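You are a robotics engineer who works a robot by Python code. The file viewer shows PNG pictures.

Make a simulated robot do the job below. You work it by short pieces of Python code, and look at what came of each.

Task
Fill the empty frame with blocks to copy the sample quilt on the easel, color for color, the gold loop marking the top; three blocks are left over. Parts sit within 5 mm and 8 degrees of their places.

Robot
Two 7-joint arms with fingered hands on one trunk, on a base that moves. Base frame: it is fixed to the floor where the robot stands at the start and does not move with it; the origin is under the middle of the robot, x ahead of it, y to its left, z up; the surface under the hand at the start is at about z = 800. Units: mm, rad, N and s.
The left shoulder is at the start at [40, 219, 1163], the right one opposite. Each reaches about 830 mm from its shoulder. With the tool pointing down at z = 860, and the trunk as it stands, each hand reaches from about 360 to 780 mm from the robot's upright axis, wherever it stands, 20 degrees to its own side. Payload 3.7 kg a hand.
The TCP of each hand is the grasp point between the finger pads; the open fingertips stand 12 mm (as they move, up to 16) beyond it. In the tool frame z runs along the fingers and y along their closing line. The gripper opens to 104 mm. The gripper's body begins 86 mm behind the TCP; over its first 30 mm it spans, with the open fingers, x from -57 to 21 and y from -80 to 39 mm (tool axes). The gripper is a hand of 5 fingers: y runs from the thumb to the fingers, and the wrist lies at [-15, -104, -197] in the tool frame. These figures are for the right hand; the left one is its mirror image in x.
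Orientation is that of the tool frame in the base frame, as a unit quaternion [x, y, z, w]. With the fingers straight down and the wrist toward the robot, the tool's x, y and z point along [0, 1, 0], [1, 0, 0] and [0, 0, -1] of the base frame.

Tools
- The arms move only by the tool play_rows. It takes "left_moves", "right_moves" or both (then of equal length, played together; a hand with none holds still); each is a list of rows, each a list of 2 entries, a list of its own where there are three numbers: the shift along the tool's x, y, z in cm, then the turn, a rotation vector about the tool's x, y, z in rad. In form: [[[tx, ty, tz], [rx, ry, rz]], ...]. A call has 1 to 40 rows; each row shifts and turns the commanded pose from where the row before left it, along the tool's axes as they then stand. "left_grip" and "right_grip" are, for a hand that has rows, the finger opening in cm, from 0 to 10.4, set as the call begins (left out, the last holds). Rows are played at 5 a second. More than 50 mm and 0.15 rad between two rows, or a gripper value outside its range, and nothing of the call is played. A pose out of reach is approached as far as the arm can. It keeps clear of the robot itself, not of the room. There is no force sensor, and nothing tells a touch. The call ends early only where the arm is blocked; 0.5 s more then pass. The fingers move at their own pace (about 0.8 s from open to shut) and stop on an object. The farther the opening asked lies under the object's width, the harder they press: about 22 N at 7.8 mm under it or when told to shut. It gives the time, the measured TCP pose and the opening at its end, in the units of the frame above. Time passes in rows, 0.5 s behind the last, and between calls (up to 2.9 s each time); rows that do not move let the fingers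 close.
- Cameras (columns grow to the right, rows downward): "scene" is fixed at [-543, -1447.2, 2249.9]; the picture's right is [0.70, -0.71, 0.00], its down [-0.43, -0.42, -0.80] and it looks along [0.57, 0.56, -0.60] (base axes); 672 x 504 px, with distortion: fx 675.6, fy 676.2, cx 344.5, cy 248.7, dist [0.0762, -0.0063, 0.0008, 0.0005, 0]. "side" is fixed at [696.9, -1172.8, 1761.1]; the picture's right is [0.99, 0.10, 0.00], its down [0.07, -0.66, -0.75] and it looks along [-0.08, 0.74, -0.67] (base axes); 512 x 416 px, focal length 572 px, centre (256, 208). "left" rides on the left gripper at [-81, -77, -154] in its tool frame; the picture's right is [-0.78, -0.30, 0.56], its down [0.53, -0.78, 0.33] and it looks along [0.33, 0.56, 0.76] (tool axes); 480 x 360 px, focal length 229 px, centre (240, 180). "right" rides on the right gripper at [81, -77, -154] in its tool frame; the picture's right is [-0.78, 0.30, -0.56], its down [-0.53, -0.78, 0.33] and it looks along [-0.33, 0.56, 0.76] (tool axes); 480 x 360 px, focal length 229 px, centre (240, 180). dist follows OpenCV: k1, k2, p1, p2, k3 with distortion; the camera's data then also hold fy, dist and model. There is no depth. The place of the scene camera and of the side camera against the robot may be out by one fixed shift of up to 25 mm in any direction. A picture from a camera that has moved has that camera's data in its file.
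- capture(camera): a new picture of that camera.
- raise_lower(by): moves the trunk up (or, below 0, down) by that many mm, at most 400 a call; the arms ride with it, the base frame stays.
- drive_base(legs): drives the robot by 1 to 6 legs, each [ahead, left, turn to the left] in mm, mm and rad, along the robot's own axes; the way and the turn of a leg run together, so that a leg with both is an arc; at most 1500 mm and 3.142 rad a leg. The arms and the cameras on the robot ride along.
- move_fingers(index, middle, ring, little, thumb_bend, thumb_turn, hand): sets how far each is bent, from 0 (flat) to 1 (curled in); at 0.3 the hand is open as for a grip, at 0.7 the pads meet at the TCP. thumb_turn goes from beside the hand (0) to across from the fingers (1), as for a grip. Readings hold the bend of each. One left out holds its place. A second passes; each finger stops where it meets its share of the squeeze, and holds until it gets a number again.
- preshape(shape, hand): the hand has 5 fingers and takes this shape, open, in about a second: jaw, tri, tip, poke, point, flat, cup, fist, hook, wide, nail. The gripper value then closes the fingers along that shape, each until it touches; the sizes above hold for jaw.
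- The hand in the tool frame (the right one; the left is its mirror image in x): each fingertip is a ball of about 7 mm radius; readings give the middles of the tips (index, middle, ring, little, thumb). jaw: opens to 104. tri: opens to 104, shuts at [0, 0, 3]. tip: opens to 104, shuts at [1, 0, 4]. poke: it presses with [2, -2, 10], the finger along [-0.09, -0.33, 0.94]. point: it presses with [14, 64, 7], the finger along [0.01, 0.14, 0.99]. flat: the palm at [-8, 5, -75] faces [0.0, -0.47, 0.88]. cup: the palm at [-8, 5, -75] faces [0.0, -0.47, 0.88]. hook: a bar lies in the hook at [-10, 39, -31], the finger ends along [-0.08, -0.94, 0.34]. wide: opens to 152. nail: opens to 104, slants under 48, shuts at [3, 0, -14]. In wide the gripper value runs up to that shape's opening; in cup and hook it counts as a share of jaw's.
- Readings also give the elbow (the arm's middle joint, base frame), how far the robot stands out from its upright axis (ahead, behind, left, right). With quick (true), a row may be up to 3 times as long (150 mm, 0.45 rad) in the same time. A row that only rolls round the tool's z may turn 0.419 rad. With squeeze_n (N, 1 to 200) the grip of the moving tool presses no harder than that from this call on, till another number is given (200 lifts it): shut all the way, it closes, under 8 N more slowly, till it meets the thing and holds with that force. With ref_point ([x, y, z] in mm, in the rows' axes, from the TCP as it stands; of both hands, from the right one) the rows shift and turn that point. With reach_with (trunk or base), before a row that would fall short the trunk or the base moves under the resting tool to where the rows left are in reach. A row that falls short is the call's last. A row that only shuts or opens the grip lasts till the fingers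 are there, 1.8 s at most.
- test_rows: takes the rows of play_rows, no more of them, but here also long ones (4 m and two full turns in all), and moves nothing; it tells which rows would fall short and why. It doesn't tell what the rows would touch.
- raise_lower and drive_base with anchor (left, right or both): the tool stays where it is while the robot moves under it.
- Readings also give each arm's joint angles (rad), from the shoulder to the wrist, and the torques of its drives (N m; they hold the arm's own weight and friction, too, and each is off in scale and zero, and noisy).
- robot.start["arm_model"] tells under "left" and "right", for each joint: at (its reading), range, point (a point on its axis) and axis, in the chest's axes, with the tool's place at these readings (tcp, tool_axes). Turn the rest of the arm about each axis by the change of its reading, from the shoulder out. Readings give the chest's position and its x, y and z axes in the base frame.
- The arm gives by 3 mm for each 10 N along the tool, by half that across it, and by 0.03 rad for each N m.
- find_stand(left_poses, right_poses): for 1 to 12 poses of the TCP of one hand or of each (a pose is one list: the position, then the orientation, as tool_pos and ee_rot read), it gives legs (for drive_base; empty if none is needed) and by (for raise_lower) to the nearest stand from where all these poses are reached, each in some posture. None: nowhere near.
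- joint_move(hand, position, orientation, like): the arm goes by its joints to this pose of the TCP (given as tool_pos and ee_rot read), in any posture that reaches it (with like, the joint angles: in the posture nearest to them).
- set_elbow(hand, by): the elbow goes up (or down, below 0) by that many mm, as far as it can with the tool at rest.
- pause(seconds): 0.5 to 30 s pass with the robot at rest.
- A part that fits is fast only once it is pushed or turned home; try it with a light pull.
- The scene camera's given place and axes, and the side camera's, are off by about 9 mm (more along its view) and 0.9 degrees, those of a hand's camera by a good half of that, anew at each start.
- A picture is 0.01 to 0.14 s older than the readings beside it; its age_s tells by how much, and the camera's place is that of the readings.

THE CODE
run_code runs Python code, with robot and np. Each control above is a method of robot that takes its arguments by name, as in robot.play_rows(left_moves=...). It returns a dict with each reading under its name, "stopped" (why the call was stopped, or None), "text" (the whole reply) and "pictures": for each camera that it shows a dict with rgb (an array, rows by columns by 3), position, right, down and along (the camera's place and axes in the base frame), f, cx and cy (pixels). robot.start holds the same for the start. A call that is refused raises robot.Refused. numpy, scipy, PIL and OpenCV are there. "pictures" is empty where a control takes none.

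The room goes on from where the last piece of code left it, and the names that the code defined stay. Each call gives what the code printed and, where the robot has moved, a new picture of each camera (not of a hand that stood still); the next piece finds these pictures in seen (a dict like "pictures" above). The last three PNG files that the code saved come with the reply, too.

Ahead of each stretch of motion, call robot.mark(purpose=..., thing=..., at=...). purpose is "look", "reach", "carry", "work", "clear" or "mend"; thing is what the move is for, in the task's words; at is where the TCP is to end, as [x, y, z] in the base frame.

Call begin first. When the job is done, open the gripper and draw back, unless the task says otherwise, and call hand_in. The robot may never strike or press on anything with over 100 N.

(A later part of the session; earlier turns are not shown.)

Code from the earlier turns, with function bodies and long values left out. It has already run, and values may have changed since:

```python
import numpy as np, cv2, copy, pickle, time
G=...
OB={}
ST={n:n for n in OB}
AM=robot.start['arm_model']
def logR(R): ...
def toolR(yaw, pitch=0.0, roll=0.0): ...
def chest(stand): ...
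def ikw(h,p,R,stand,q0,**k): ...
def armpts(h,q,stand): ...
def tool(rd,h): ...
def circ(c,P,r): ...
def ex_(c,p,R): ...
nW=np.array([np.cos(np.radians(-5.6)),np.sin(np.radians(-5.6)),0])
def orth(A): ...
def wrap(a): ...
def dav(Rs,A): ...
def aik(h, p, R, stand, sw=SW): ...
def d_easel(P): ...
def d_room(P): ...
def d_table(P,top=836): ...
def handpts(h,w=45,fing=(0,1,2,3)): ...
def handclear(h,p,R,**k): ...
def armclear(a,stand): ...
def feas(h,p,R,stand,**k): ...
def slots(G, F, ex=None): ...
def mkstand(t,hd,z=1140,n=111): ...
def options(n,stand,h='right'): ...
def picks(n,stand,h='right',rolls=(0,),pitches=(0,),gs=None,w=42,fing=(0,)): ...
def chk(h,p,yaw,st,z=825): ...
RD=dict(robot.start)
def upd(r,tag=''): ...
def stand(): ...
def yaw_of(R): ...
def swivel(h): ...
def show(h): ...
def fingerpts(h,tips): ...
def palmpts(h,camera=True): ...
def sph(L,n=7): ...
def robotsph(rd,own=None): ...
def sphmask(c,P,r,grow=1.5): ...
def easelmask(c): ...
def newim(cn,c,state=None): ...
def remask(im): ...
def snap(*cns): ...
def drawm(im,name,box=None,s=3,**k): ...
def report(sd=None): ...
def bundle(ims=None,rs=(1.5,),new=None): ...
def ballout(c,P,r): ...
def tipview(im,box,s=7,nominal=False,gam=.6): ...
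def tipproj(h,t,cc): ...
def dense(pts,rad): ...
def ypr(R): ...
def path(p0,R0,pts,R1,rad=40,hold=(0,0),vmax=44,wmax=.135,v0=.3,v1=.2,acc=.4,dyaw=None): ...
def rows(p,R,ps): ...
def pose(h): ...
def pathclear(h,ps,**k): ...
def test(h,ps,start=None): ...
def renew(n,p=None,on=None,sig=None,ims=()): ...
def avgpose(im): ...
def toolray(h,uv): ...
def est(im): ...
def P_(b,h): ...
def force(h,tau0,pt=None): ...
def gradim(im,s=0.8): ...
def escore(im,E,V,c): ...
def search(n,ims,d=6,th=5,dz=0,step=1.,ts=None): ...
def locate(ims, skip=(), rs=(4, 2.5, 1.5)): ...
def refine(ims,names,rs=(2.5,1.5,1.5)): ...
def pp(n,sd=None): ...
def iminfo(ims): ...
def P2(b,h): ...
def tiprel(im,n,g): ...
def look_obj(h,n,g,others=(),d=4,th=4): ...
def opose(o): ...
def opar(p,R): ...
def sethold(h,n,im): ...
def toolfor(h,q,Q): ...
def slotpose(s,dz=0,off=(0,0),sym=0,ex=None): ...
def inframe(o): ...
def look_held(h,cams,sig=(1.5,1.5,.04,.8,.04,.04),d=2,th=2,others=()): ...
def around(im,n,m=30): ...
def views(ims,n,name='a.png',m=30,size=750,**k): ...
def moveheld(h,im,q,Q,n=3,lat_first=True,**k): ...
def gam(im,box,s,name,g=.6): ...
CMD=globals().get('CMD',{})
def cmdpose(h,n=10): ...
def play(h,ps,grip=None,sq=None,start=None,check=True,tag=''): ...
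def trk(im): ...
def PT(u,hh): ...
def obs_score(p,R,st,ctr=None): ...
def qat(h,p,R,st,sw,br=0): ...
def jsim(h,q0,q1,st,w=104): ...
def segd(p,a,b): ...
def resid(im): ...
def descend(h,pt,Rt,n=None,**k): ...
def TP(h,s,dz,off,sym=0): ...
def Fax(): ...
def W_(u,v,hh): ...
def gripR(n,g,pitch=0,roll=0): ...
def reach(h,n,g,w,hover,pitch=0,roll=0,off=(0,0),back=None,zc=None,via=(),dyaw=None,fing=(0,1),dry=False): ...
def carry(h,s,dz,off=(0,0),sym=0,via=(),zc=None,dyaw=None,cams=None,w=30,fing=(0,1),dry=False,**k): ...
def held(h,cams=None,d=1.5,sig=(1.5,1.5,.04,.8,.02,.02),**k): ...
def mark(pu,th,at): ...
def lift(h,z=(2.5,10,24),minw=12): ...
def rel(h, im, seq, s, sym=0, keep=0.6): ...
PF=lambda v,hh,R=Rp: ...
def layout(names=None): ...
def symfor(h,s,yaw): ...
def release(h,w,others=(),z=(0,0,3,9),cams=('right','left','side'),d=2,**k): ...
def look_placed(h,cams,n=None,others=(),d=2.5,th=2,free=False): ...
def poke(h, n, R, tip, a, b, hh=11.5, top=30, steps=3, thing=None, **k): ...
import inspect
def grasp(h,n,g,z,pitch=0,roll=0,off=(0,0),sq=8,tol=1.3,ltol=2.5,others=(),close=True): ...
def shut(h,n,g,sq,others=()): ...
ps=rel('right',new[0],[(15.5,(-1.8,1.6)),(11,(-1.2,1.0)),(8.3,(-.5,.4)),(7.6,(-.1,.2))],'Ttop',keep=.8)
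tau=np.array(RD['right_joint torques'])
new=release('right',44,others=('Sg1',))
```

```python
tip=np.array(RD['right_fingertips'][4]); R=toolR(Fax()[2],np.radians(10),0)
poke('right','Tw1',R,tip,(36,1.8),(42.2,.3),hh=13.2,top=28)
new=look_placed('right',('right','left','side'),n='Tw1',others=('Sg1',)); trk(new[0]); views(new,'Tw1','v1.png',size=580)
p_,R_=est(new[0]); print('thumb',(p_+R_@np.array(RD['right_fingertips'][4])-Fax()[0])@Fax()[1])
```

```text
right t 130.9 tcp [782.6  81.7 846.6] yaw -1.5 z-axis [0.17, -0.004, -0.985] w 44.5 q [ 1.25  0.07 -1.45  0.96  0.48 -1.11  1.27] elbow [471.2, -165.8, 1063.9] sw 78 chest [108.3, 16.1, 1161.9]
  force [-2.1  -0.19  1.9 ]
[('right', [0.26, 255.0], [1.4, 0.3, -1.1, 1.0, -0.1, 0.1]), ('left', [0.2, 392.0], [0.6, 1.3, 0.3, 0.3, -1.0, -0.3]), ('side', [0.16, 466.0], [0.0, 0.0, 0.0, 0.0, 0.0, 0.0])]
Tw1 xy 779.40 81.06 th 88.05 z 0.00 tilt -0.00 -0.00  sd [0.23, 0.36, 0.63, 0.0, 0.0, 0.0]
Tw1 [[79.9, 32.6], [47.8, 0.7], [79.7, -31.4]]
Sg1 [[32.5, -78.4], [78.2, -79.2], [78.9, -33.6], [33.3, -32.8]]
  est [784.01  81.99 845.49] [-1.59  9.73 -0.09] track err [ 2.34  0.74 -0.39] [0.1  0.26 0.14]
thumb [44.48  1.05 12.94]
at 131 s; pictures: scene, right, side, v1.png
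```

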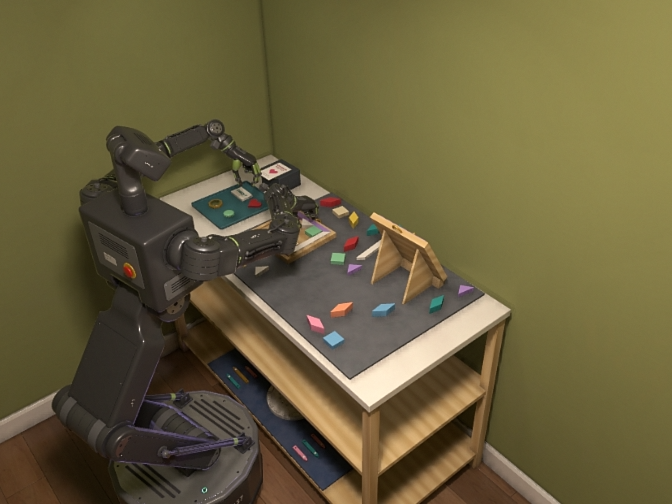

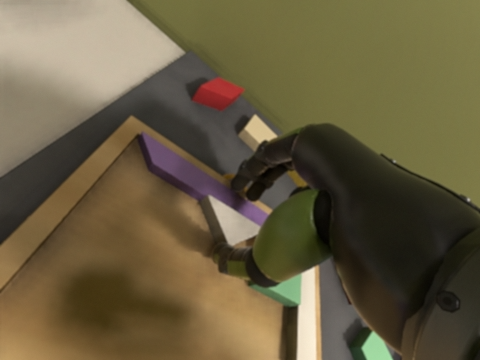

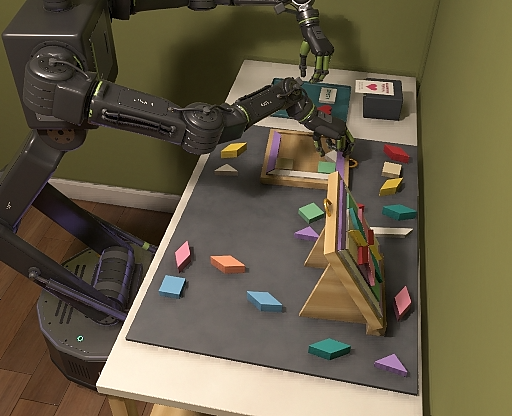

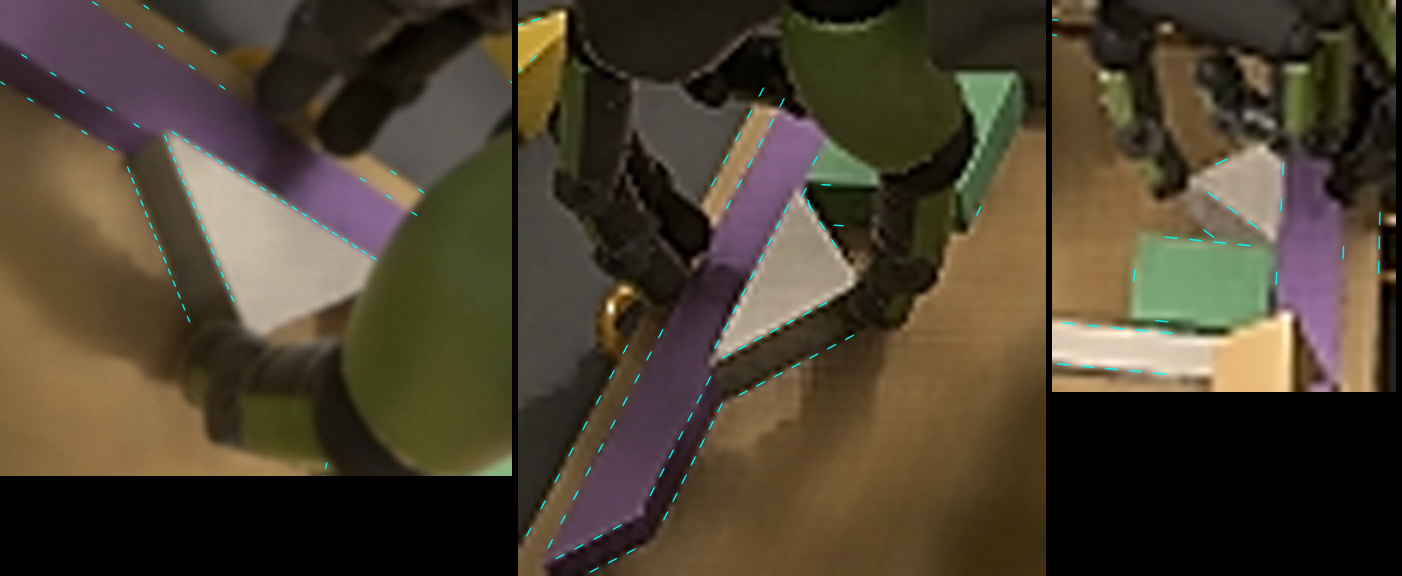

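```python
ps=reach('right','Tw2',90,40,35,pitch=0,roll=.3,off=(2,0),back=(-3,0,2),dry=True)
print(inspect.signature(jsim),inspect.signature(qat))
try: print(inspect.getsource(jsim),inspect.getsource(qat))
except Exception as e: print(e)
for p,R in ps: 
    a=feas('right',p,R,stand()); print(p.round(),np.degrees(ypr(R)).round(),None if a is None else (round(a['d']),np.degrees(a['sw'][a['ok']])[[0,-1]].round() if a['ok'].any() else None))
```

```text
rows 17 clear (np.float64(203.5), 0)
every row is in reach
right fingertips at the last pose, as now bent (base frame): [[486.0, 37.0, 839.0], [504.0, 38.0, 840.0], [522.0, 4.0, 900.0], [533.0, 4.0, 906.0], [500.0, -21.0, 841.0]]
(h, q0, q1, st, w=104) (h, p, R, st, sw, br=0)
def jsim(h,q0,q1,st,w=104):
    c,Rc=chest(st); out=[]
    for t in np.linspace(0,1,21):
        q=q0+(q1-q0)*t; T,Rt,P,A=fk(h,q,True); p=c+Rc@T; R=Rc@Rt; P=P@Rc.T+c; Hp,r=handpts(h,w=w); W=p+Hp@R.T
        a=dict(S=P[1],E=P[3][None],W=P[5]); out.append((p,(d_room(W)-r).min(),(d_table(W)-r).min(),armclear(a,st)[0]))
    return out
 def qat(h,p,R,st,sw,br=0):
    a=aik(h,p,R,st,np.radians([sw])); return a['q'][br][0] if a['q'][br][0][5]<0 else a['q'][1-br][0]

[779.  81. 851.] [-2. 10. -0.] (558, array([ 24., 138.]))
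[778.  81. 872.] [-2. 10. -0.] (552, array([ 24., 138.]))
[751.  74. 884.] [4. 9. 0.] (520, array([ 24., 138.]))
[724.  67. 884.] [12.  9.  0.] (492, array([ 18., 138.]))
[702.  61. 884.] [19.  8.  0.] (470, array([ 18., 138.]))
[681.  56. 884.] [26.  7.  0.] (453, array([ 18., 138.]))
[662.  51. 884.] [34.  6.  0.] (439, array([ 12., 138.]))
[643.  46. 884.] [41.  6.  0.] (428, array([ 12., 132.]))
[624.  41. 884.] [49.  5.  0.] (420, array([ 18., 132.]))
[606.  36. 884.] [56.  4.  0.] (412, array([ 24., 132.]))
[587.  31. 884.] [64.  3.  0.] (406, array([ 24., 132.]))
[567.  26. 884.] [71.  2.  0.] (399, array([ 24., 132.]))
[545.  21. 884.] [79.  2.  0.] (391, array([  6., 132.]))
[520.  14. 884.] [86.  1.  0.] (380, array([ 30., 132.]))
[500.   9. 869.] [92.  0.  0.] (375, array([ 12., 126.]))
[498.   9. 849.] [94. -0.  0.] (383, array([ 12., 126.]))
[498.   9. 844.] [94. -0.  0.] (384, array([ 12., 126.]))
at 131 s; pictures: scene, side
```

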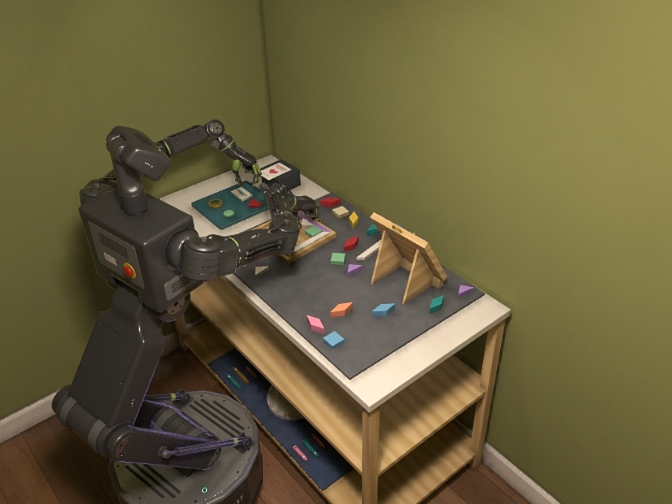

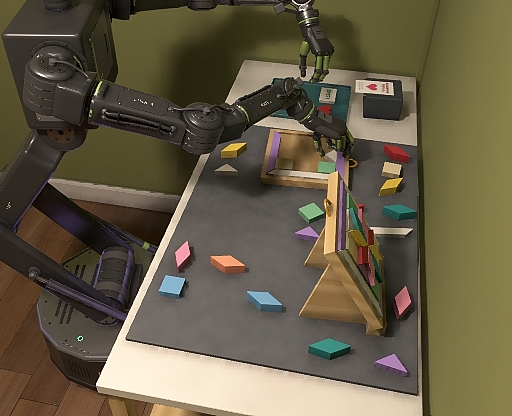

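```python
im=reach('right','Tw2',90,44,35,pitch=0,roll=.3,off=(1.5,0),back=(-4,0,2))
views([im],'Tw2','v1.png',m=60)
```

```text
rows 17 clear (np.float64(203.8), 0)
right t 135.2 tcp [497.4   9.4 844.7] yaw 94.5 z-axis [0.0, 0.0, -1.0] w 44.4 q [ 1.28  0.74 -1.61  1.92  1.55 -0.83 -0.45] elbow [428.4, -371.4, 1089.5] sw 88 chest [108.9, 15.3, 1162.9]
[[9.9, 29.4, 4.5], [-9.3, 28.4, 4.3], [-24.6, -6.9, -56.3], [-36.3, -7.8, -62.0], [-0.6, -30.2, 3.0]]
[('right', [0.22, 120.0], [-0.4, 1.6, -0.7, 0.0, 0.4, 0.2])]
Tw2 xy 498.49 6.44 th 4.55 z -0.00 tilt 0.00 -0.00  sd [0.42, 0.38, 0.78, 0.0, 0.0, 0.0]
  moved [ 0.09 -0.13  0.21]
  est [497.    11.05 843.96] [94.56 -0.17  0.07] track err [-1.29  2.98 -0.41] [-0.18  0.22  0.22]
at 135 s; pictures: scene, right, side, v1.png
```

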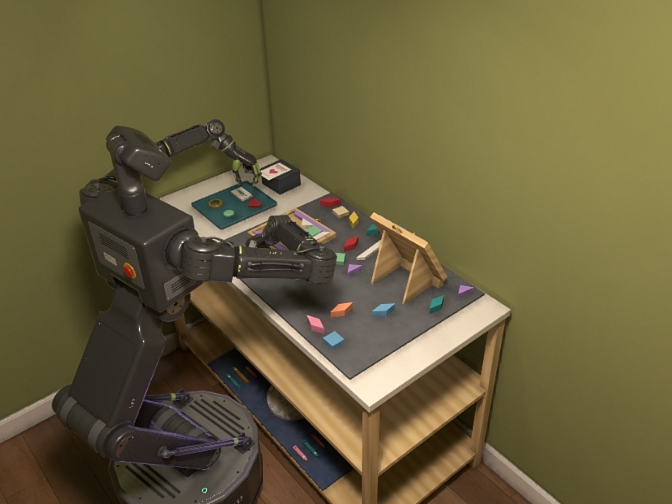

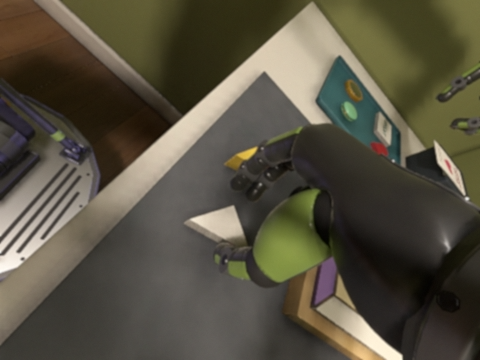

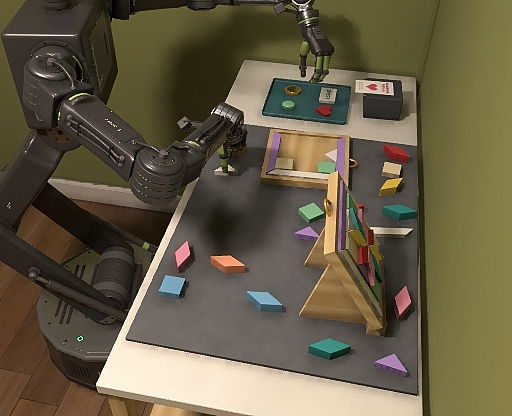

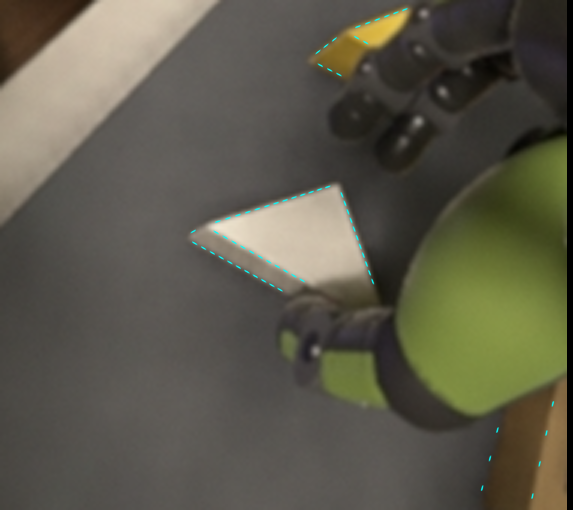

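```python
im=grasp('right','Tw2',90,15.6,pitch=0,roll=.3,off=(0,-.8),sq=6,ltol=2.2,others=('Dy1',))
views([im],'Tw2','v1.png',m=60)
```

```text
[('right', [0.2, 118.0], [-0.2, 0.9, -0.6, -0.0, 0.3, -0.1])]
Tw2 xy 498.55 6.57 th 4.14 z -0.00 tilt 0.00 -0.00  sd [0.4, 0.35, 0.58, 0.0, 0.0, 0.0]
est [499.05   6.48 824.48] [94.48 -0.12  0.09] tips (along pinch, left, up) [[29.2, 9.6, 10.5], [28.3, -9.6, 10.8], [-30.3, -1.3, 12.2]]
  est [499.05   6.48 824.48] [94.48 -0.12  0.09] track err [-0.24 -0.02 -0.48] [-0.14  0.2  -0.08]
  force [ 0.23 -0.38  0.66]
right t 138.1 tcp [499.1   5.7 825.3] yaw 94.5 z-axis [0.0, 0.0, -1.0] w 21.7 q [ 1.24  0.74 -1.62  1.89  1.53 -0.8  -0.48] elbow [426.0, -370.2, 1083.2] sw 90 chest [108.9, 15.3, 1162.9]
[[8.6, 17.4, 3.4], [-7.3, 16.3, 3.8], [-25.4, -7.5, -59.8], [-35.1, -8.8, -66.3], [0.8, -20.1, 2.7]]
[('right', [0.23, 100.0], [-0.4, 0.8, -0.7, -0.1, 0.1, 0.2])]
Tw2 xy 498.00 4.40 th 5.42 z -0.00 tilt 0.00 -0.00  sd [0.65, 0.48, 0.9, 0.0, 0.0, 0.0]
Dy1 xy 506.34 94.80 th -142.90 z -0.00 tilt -0.00 -0.00  sd [0.88, 0.98, 1.22, 0.0, 0.0, 0.0]
est [498.74   6.51 824.65] [94.49 -0.12  0.1 ] tips (along pinch, left, up) [[19.6, 7.4, 11.8], [18.2, -8.5, 11.5], [-18.1, 0.2, 12.6]]
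  in hand [ 0.93 -2.02 15.29]
at 138 s; pictures: scene, right, side, v1.png
```

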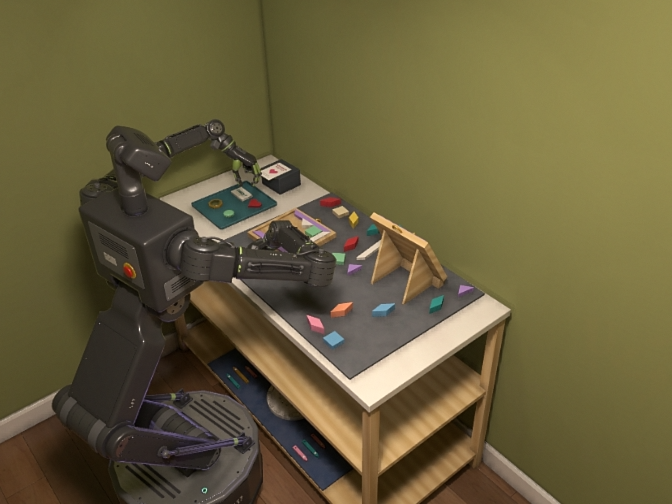

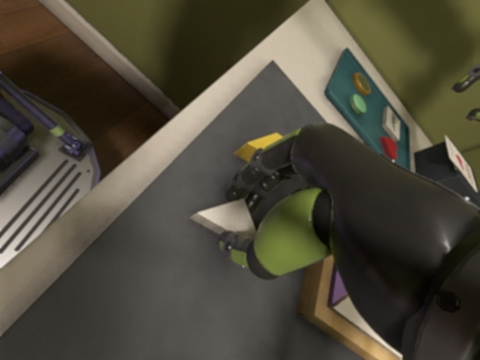

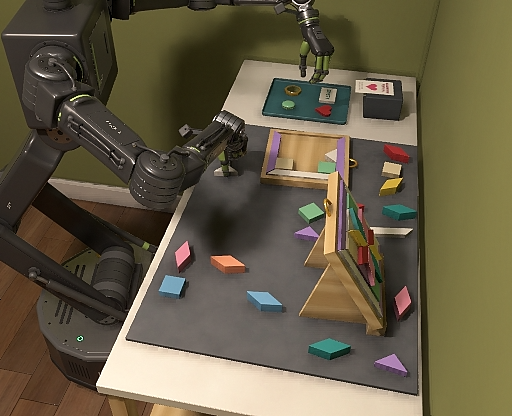

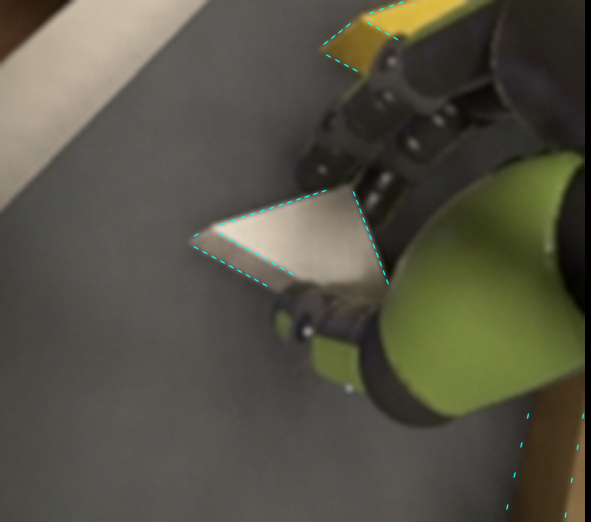

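```python
lift('right',minw=17)
new=carry('right','Tbot',20,off=(3,2))
layout(['Bp1','Sc1'])
```

```text
width 21.4 [[9.2, 15.4, 4.0], [-7.3, 16.3, 3.8]] [0.8, -20.1, 2.7]
rows 18 clear (np.float64(234.3), 1) 298 to [646.82  85.48 859.77] [-2.65 -0.12  0.1 ]
right t 143.3 tcp [647.   86.7 860.3] yaw -2.6 z-axis [-0.004, -0.001, -1.0] w 20.6 q [ 1.27  0.21 -1.5   1.52  0.64 -1.49  1.49] elbow [474.3, -212.6, 1069.7] sw 80 chest [108.0, 15.4, 1159.5]
[[9.2, 15.4, 4.0], [-7.3, 16.3, 3.8], [-24.6, -4.1, -65.3], [-37.3, -6.4, -69.9], [0.5, -21.0, 2.9]]
[('right', [0.31, 363.0], [1.7, -0.7, -0.1, 0.8, 0.1, -0.1]), ('left', [0.18, 534.0], [-0.7, 1.5, 0.0, -1.3, 0.2, 0.0]), ('side', [0.14, 460.0], [0.0, 0.0, 0.0, 0.0, 0.0, 0.0])]
Tw2 xy 642.29 87.98 th -91.56 z 844.30 tilt -0.32 -0.51  sd [0.3, 0.42, 0.57, 0.42, 0.73, 0.83]
  vs predicted [-4.32  1.06 -0.07 -0.66 -0.25 -0.57]
  est [648.65  85.96 860.23] [-2.41 -0.18  0.18] track err [1.84 0.48 0.47] [-0.08  0.06  0.24]
  in hand [ 1.8  -6.4  15.95]
  bottom [[-78.7, -28.6, 19.9], [-46.8, 3.5, 20.0], [-78.9, 35.4, 19.6]]
Bp1 [[-100.9, -99.0], [-79.3, -77.3], [-79.4, 79.7], [-101.1, 101.4]]
Sc1 [[-79.6, -79.0], [-33.9, -78.9], [-34.0, -33.2], [-79.7, -33.3]]
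at 143 s; pictures: scene, right, side, v1.png
```

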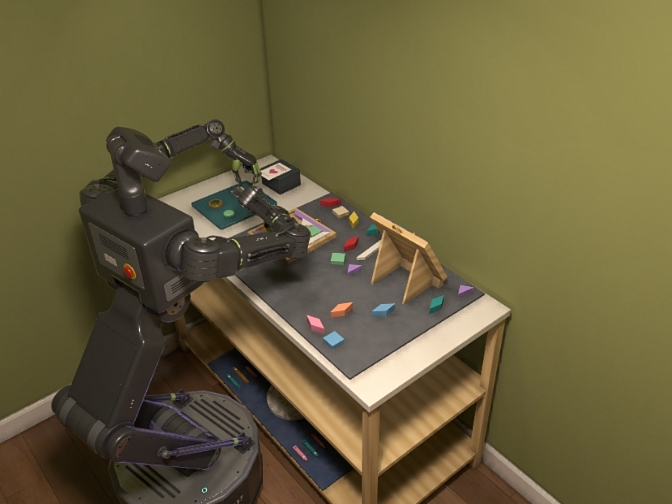

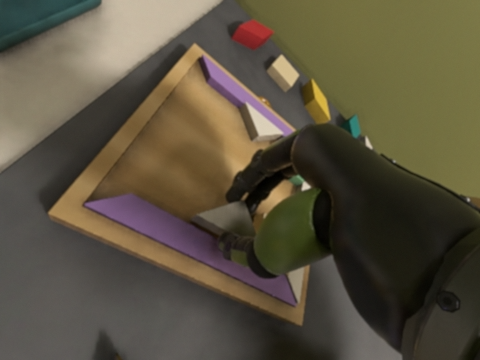

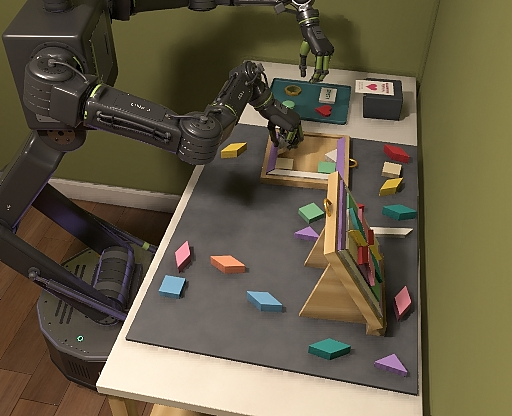

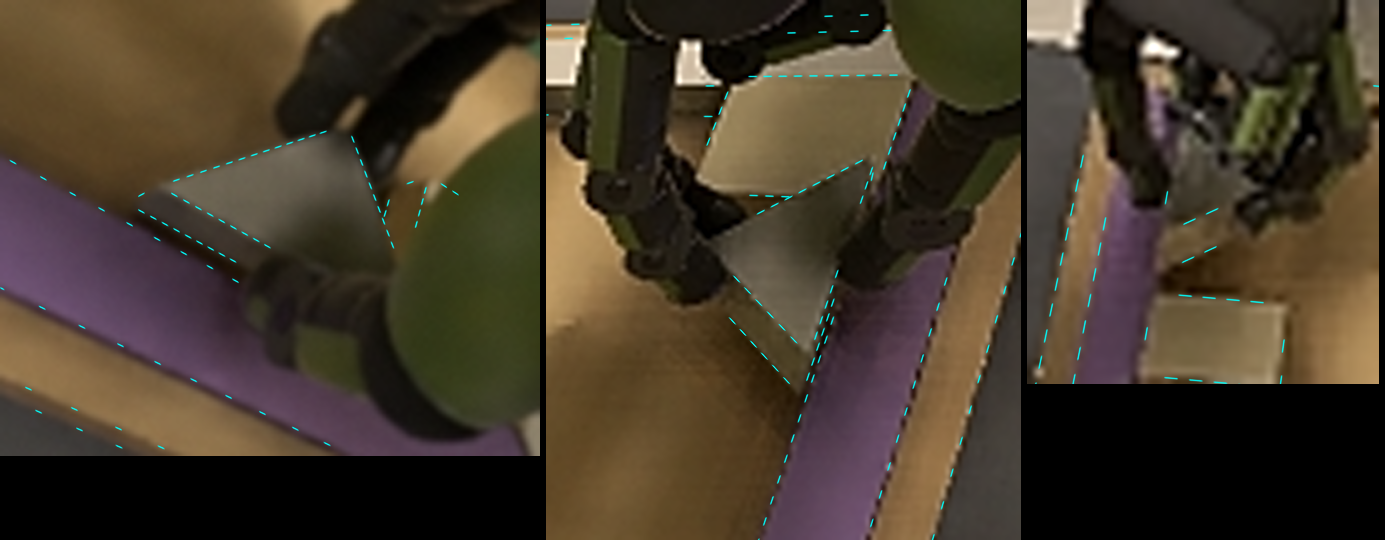

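```python
ps=rel('right',new[0],[(16,(2.0,1.8)),(12,(1.9,1.0)),(9.6,(1.4,.4)),(8.9,(1.0,.2))],'Tbot',keep=.8)
tau=np.array(RD['right_joint torques'])
play('right',ps); print(force('right',tau)[0]); new=held('right')
```

```text
[0.1  0.14 0.26]
[('right', [0.32, 411.0], [0.5, -0.0, -1.5, 0.5, -0.3, 1.0]), ('left', [0.18, 538.0], [-0.8, 1.5, 0.0, -1.3, -0.2, 0.0]), ('side', [0.15, 460.0], [0.0, 0.0, 0.0, 0.0, 0.0, 0.0])]
Tw2 xy 643.40 85.31 th -92.12 z 833.35 tilt -0.12 -0.02  sd [0.35, 0.44, 0.62, 0.44, 0.8, 0.94]
  vs predicted [ 1.4  -0.35 -0.09  0.7  -0.2   0.06]
  est [648.46  83.47 848.49] [-2.88 -0.61 -0.2 ] track err [ 0.67  1.25 -0.39] [ 0.01 -0.03 -0.07]
  in hand [ 1.53 -4.99 15.2 ]
  bottom [[-77.8, -31.1, 8.9], [-45.6, 0.6, 8.9], [-77.4, 32.9, 8.8]]
at 144 s; pictures: scene, right, side, v1.png
```

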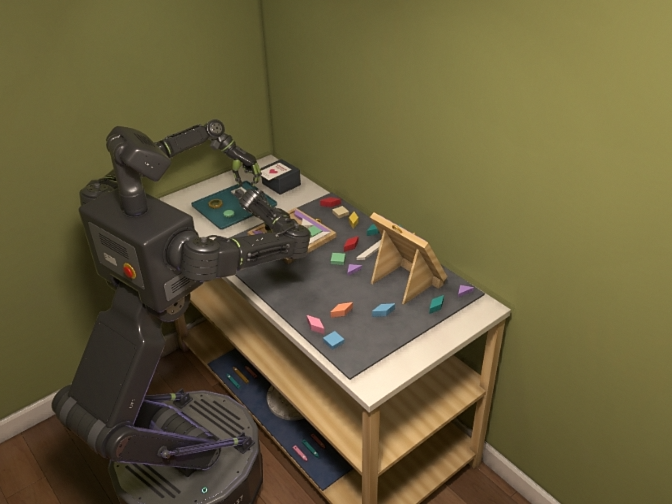

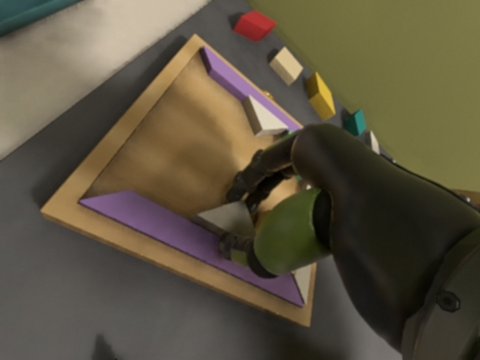

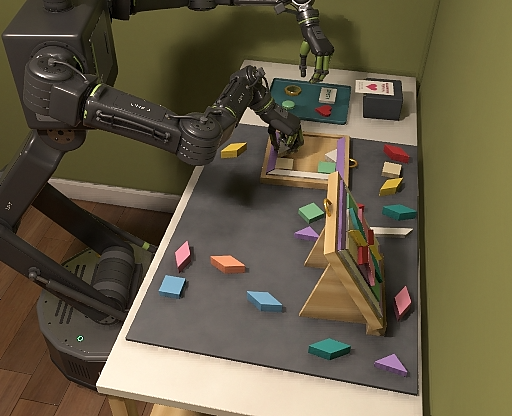

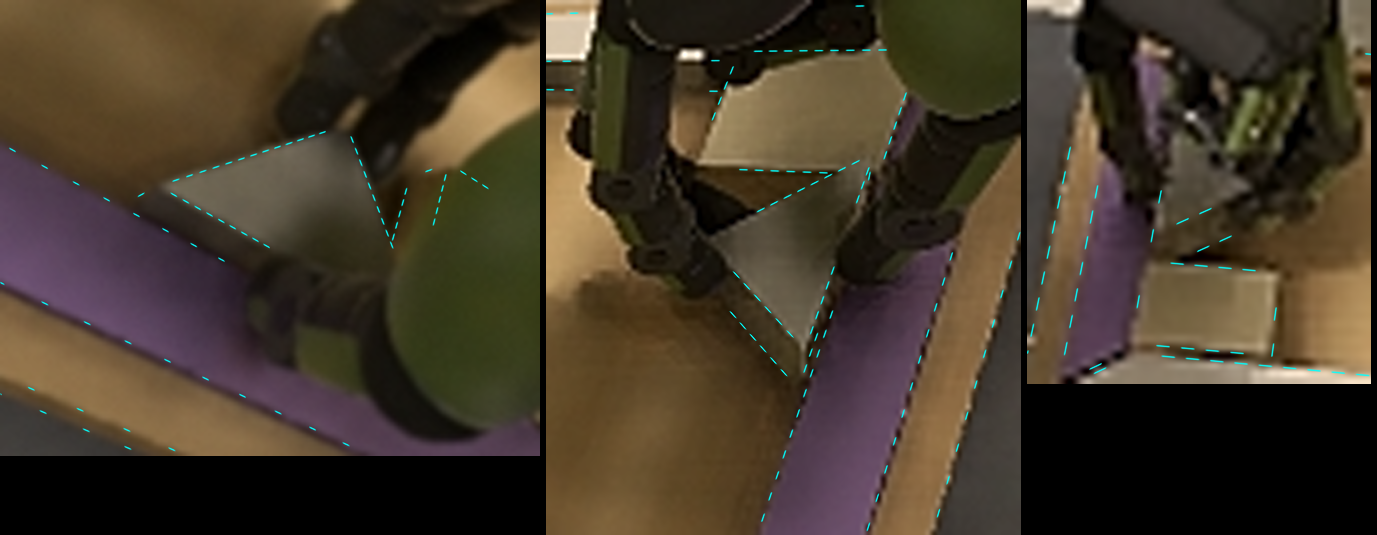

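```python
p0,R0=CMD['right']; d=Fax()[1]@np.array([-.7,-1.0,0]); play('right',[(p0+d,R0)])
new=release('right',38,others=('Sc1',))
```

```text
right t 146.7 tcp [648.   81.9 859.4] yaw -2.9 z-axis [-0.007, 0.002, -1.0] w 37.3 q [ 1.28  0.22 -1.52  1.52  0.65 -1.48  1.5 ] elbow [473.6, -214.7, 1071.0] sw 80 chest [108.4, 16.7, 1162.0]
[('right', [0.32, 381.0], [0.0, 0.2, 0.5, 1.0, 0.5, 1.1]), ('left', [0.17, 552.0], [-0.7, 1.5, -0.0, -1.4, -0.0, 0.1]), ('side', [0.15, 467.0], [0.0, 0.0, 0.0, 0.0, 0.0, 0.0])]
Tw2 xy 644.14 83.29 th -92.89 z -0.00 tilt 0.00 -0.00  sd [0.19, 0.26, 0.57, 0.0, 0.0, 0.0]
Tw2 [[-77.4, -33.0], [-44.8, -1.6], [-76.1, 31.0]]
Sc1 [[-79.9, -79.4], [-34.3, -79.2], [-34.5, -33.6], [-80.1, -33.8]]
  est [648.02  82.09 859.94] [-2.92 -0.58 -0.08] track err [0.96 0.85 2.06] [-0.11 -0.05 -0.11]
at 147 s; pictures: scene, right, side, v1.png
```

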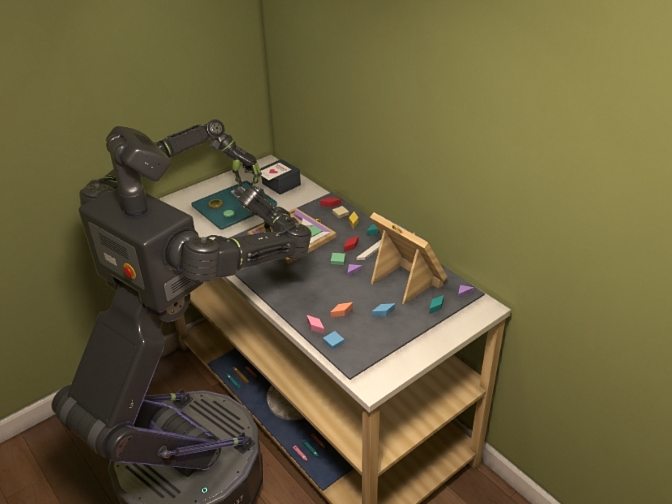

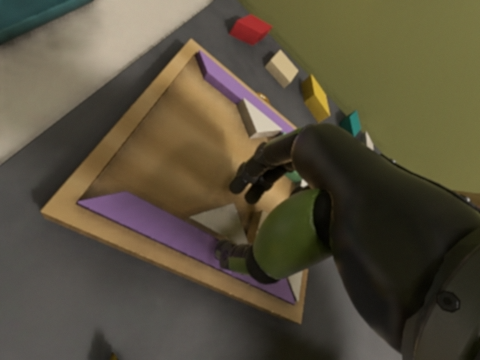

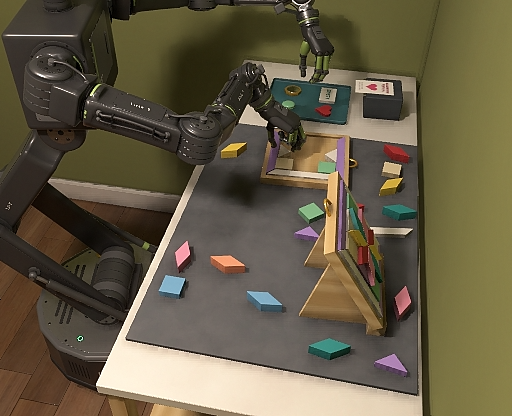

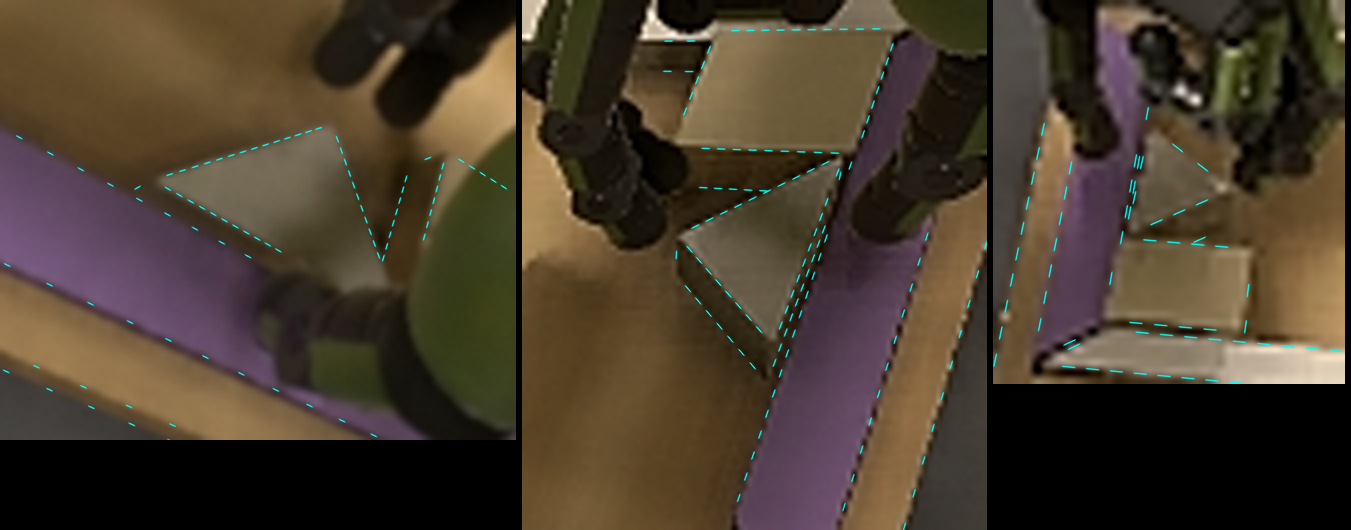

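```python
ft=np.array(RD['right_fingertips']); print(ft,AM['right']['range']); tip=ft[:2].mean(0); R=toolR(Fax()[2],np.radians(-12),0)
a=feas('right',W_(-47,0,11)-R@tip,R,stand()); print(np.degrees(a['sw'][a['ok']]))
poke('right','Tw2',R,tip,(-38.5,-1.5),(-47.2,-.6),hh=11.2,top=28)
new=look_placed('right',('right','left','side'),n='Tw2',others=('Sc1',)); trk(new[0]); views(new,'Tw2','v1.png',size=580)
p_,R_=est(new[0]); print('tips',(p_+np.array(RD['right_fingertips'])[[0,1,4]]@R_.T-Fax()[0])@Fax()[1])
```

```text
[[  9.2  26.3   4.4]
 [ -7.4  25.8   4.2]
 [-24.9  -7.8 -56.1]
 [-36.8  -8.3 -61.7]
 [  0.2 -27.5   3.1]] [[-1.15192, 2.96706], [-0.40143, 2.56563], [-2.56563, 2.56563], [0.03491, 2.51327], [-2.86234, 2.86234], [-2.00713, 2.00713], [-3.00197, 3.00197]]
[ 30.  36.  42.  48.  54.  60.  66.  72.  78.  84.  90.  96. 102. 108. 114. 120. 126. 132. 138. 144.]
right t 149.0 tcp [639.1  83.1 846.5] yaw -1.5 z-axis [-0.208, -0.0, -0.978] w 37.7 q [ 1.26  0.19 -1.45  1.38  0.83 -1.46  1.34] elbow [473.9, -206.4, 1069.4] sw 76 chest [108.5, 16.7, 1162.0]
  force [0.76 0.04 0.3 ]
[('right', [0.3, 451.0], [0.6, 0.2, -1.2, 1.7, 1.2, 0.2]), ('left', [0.17, 527.0], [-0.7, 1.5, -0.1, -1.4, -0.1, 0.1]), ('side', [0.16, 454.0], [0.0, 0.0, 0.0, 0.0, 0.0, 0.0])]
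Tw2 xy 641.36 86.08 th -91.71 z 0.00 tilt 0.00 -0.00  sd [0.17, 0.25, 0.56, 0.0, 0.0, 0.0]
Tw2 [[-79.6, -30.5], [-47.7, 1.5], [-79.7, 33.5]]
Sc1 [[-80.4, -79.7], [-34.7, -79.4], [-35.1, -33.7], [-80.7, -34.0]]
  est [639.74  83.27 845.35] [ -1.43 -12.     0.17] track err [1.28 0.1  0.04] [-0.17  0.    0.29]
tips [[-45.75   7.94  11.06]
 [-46.11  -8.66  11.41]
 [-98.05  -1.29  23.55]]
at 149 s; pictures: scene, right, side, v1.png
```

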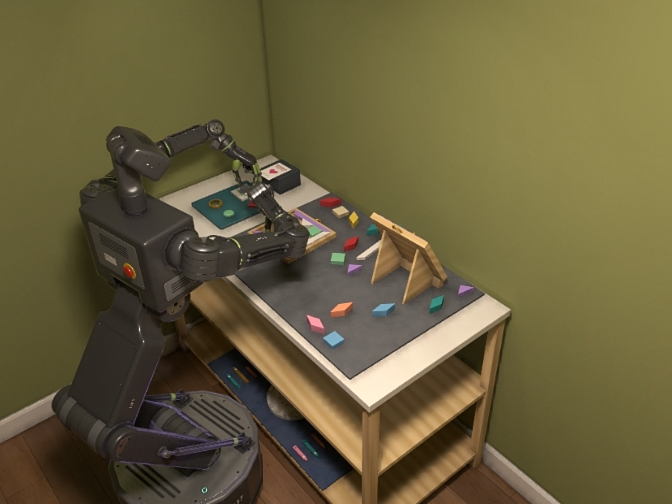

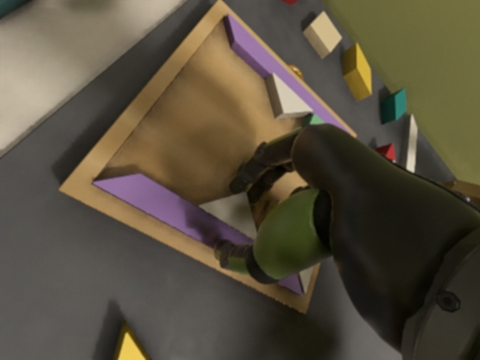

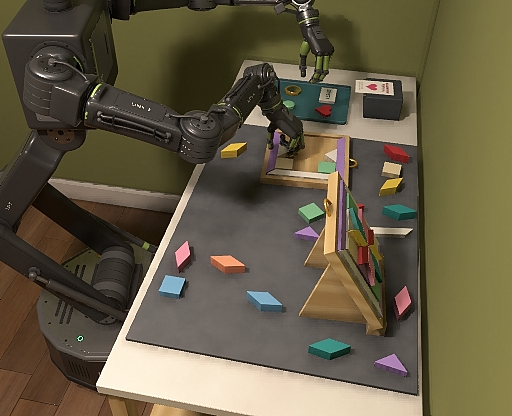

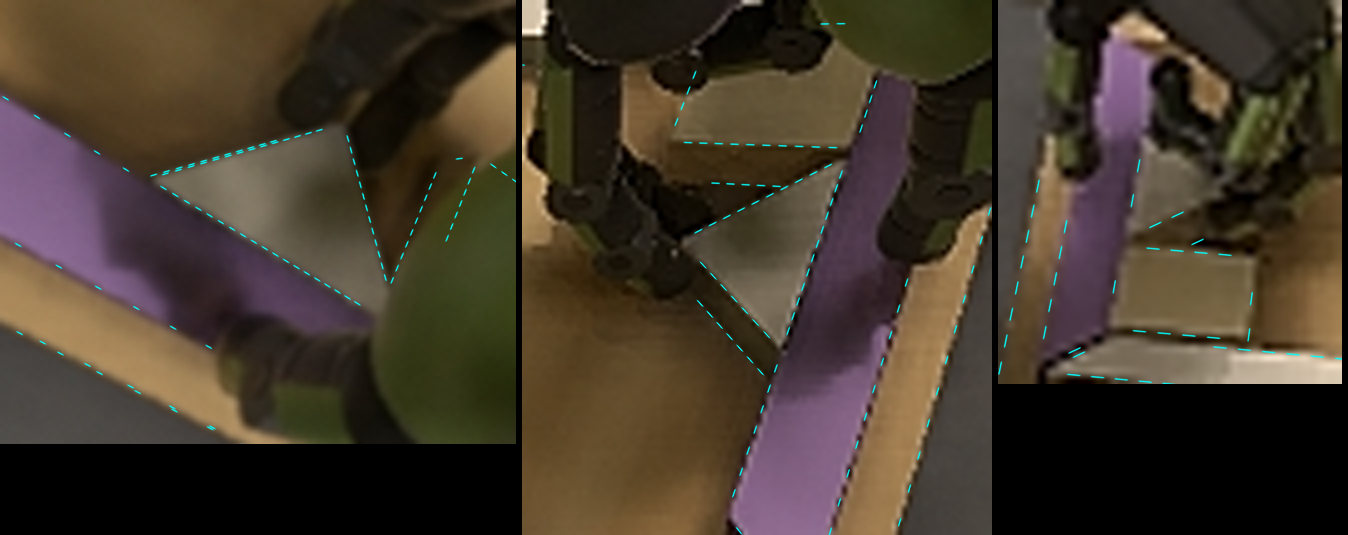

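```python
OB[ST['Sc1']]['p'][:3]=[651.78,28.16,np.radians(178.4)]
def tipsfor(shape,w):
    if shape=='tri': return np.array([[9.3,7+w/2,4],[-9,7+w/2,4],[-25,-7.5,-56],[-36.5,-8,-62],[0,-7.5-w/2,2.8]])
    return np.array([[1,7+w/2,4],[-10,-7.5,-54],[-25,-7.5,-56],[-36.5,-8,-62],[0,-7.5-w/2,2.8]])
def hsph(h,shape,w):
    m=np.array([-1,1,1]) if h=='left' else np.ones(3)
    return sph(fingerpts(h,tipsfor(shape,w)*m)+palmpts(h),6)
def hclear(h,p,R,S_):
    W=p+S_[0]@R.T; return (d_easel(W)-S_[1]).min(),(1015-W@nW-S_[1]).min(),(W[:,2]-S_[1])[np.linalg.norm(S_[0],axis=1)>38].min()-G['zt']
S_=hsph('right','tip',42); o=OB[ST['Dp2']]['p']; res=[]
for g in (-67.5,-112.5,-90,67.5,112.5):
    for ro in range(-55,56,5):
        for pi in range(-25,46,5):
            R=toolR(o[2]+np.radians(g),np.radians(pi),np.radians(ro)); p=np.r_[o[:2],G['zt']+18]-R@[0,0,3.5]
            c=hclear('right',p,R,S_)
            if min(c)>6: res.append((g,ro,pi,*np.round(c),(p+R@[-15,-104,-197]).round()))
for g in (-67.5,-112.5,-90,67.5,112.5):
    for sg in(-1,1):
        rr=sorted([r for r in res if r[0]==g and r[1]*sg>0],key=lambda r:-min(r[3:6]))
        for r in rr[:7]: print(r[:3],[int(x) for x in r[3:6]],r[6])
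        print()
```

```text
at 149 s; pictures: none, as the robot has not moved
```

```python
res=[]
for g in (-67.5,-112.5,-90,67.5,112.5):
    for ro in range(-55,56,5):
        for pi in range(-25,46,5):
            R=toolR(o[2]+np.radians(g),np.radians(pi),np.radians(ro)); p=np.r_[o[:2],G['zt']+18]-R@[0,0,3.5]
            c=hclear('right',p,R,S_); res.append((g,ro,pi,*np.round(c),(p+R@[-15,-104,-197]).round()))
for g in (-67.5,-112.5,-90,67.5,112.5):
    for sg in(-1,1):
        rr=sorted([r for r in res if r[0]==g and r[1]*sg>0],key=lambda r:-min(r[3:6]))
        for r in rr[:4]: print(r[:3],[int(x) for x in r[3:6]],r[6])
        print()
for a,b,r0,r1 in fingerpts('right',tipsfor('tip',42)): print(a.round(),b.round(),r0,r1)
```

```text
(-67.5, -5, -5) [0, -2, 24] [ 847. -445. 1034.]
(-67.5, -45, 5) [-3, -3, 17] [ 830. -561.  952.]
(-67.5, -30, 0) [0, -3, 26] [ 842. -527.  994.]
(-67.5, -25, 0) [-3, -2, 26] [ 840. -512. 1003.]

(-67.5, 20, -10) [1, -1, 19] [ 851. -351. 1035.]
(-67.5, 15, -10) [3, -2, 19] [ 854. -369. 1039.]
(-67.5, 10, -10) [3, -3, 20] [ 857. -387. 1042.]
(-67.5, 30, -15) [4, -3, 15] [ 864. -310. 1026.]

(-112.5, -15, -15) [-1, -2, 17] [ 846. -428. 1037.]
(-112.5, -5, -10) [7, -2, 21] [ 852. -386. 1041.]
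(-112.5, -10, -15) [9, -3, 17] [ 857. -413. 1042.]
(-112.5, -30, -25) [2, -4, 11] [ 845. -495. 1015.]

(-112.5, 10, 0) [1, -1, 26] [ 855. -322. 1027.]
(-112.5, 5, -5) [8, -2, 23] [ 859. -346. 1037.]
(-112.5, 20, 5) [-2, -2, 25] [ 859. -286. 1012.]
(-112.5, 30, 10) [-1, -2, 21] [ 861. -256.  990.]

(-90, -25, -10) [-5, -6, 20] [ 837. -485. 1016.]
(-90, -15, -10) [-3, -6, 21] [ 845. -451. 1032.]
(-90, -55, -15) [-1, -7, 0] [ 836. -572.  942.]
(-90, -50, -15) [1, -7, 5] [ 838. -561.  958.]

(-90, 5, -5) [-3, -5, 23] [ 844. -376. 1037.]
(-90, 10, -5) [0, -5, 23] [ 848. -358. 1036.]
(-90, 50, 0) [-5, -5, 19] [ 859. -235.  968.]
(-90, 55, 0) [-4, -5, 18] [ 862. -223.  955.]

(67.5, -5, -25) [-13, -20, 10] [ 955. -376. 1051.]
(67.5, -10, -25) [-13, -30, 10] [ 966. -361. 1047.]
(67.5, -5, -20) [-10, -37, 14] [ 971. -388. 1049.]
(67.5, -15, -25) [-12, -39, 11] [ 977. -345. 1041.]

(67.5, 5, -25) [-15, -1, 10] [ 932. -408. 1053.]
(67.5, 10, -20) [-15, -8, 13] [ 936. -435. 1051.]
(67.5, 20, -15) [-15, -6, 16] [ 930. -477. 1040.]
(67.5, 25, -10) [-14, -15, 18] [ 936. -501. 1029.]

(112.5, -30, -15) [-15, -10, 17] [ 955. -269. 1011.]
(112.5, -50, -10) [-16, -14, 7] [ 966. -216.  954.]
(112.5, -25, -15) [-16, -14, 17] [ 958. -286. 1021.]
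(112.5, -5, -20) [-16, -14, 14] [ 950. -360. 1049.]

(112.5, 10, -25) [-16, -11, 10] [ 940. -421. 1052.]
(112.5, 15, -25) [-16, -15, 9] [ 943. -441. 1049.]
(112.5, 5, -25) [-18, -7, 10] [ 937. -402. 1053.]
(112.5, 20, -25) [-17, -20, 9] [ 946. -460. 1045.]

[  9.  22. -84.] [  5.  41. -46.] 11 9.5
[  5.  41. -46.] [  3.  39. -18.] 9.5 8.3
[  3.  39. -18.] [ 1. 28.  4.] 8.3 7.3
[-10.  22. -86.] [-10.  31. -51.] 11 9.5
[-10.  31. -51.] [-10.  15. -47.] 9.5 8.3
[-10.  15. -47.] [-10.  -8. -54.] 8.3 7.3
[-28.  22. -82.] [-27.  29. -48.] 11 9.5
[-27.  29. -48.] [-26.  14. -46.] 9.5 8.3
[-26.  14. -46.] [-25.  -8. -56.] 8.3 7.3
[-45.  22. -78.] [-41.  21. -48.] 11 9.5
[-41.  21. -48.] [-39.   8. -49.] 9.5 8.3
[-39.   8. -49.] [-36.  -8. -62.] 8.3 7.3
[   3.  -28. -100.] [  2. -39. -54.] 17 13
[  2. -39. -54.] [  1. -36. -22.] 10 9
[  1. -36. -22.] [  0. -28.   3.] 9 8
at 149 s; pictures: none, as the robot has not moved
```

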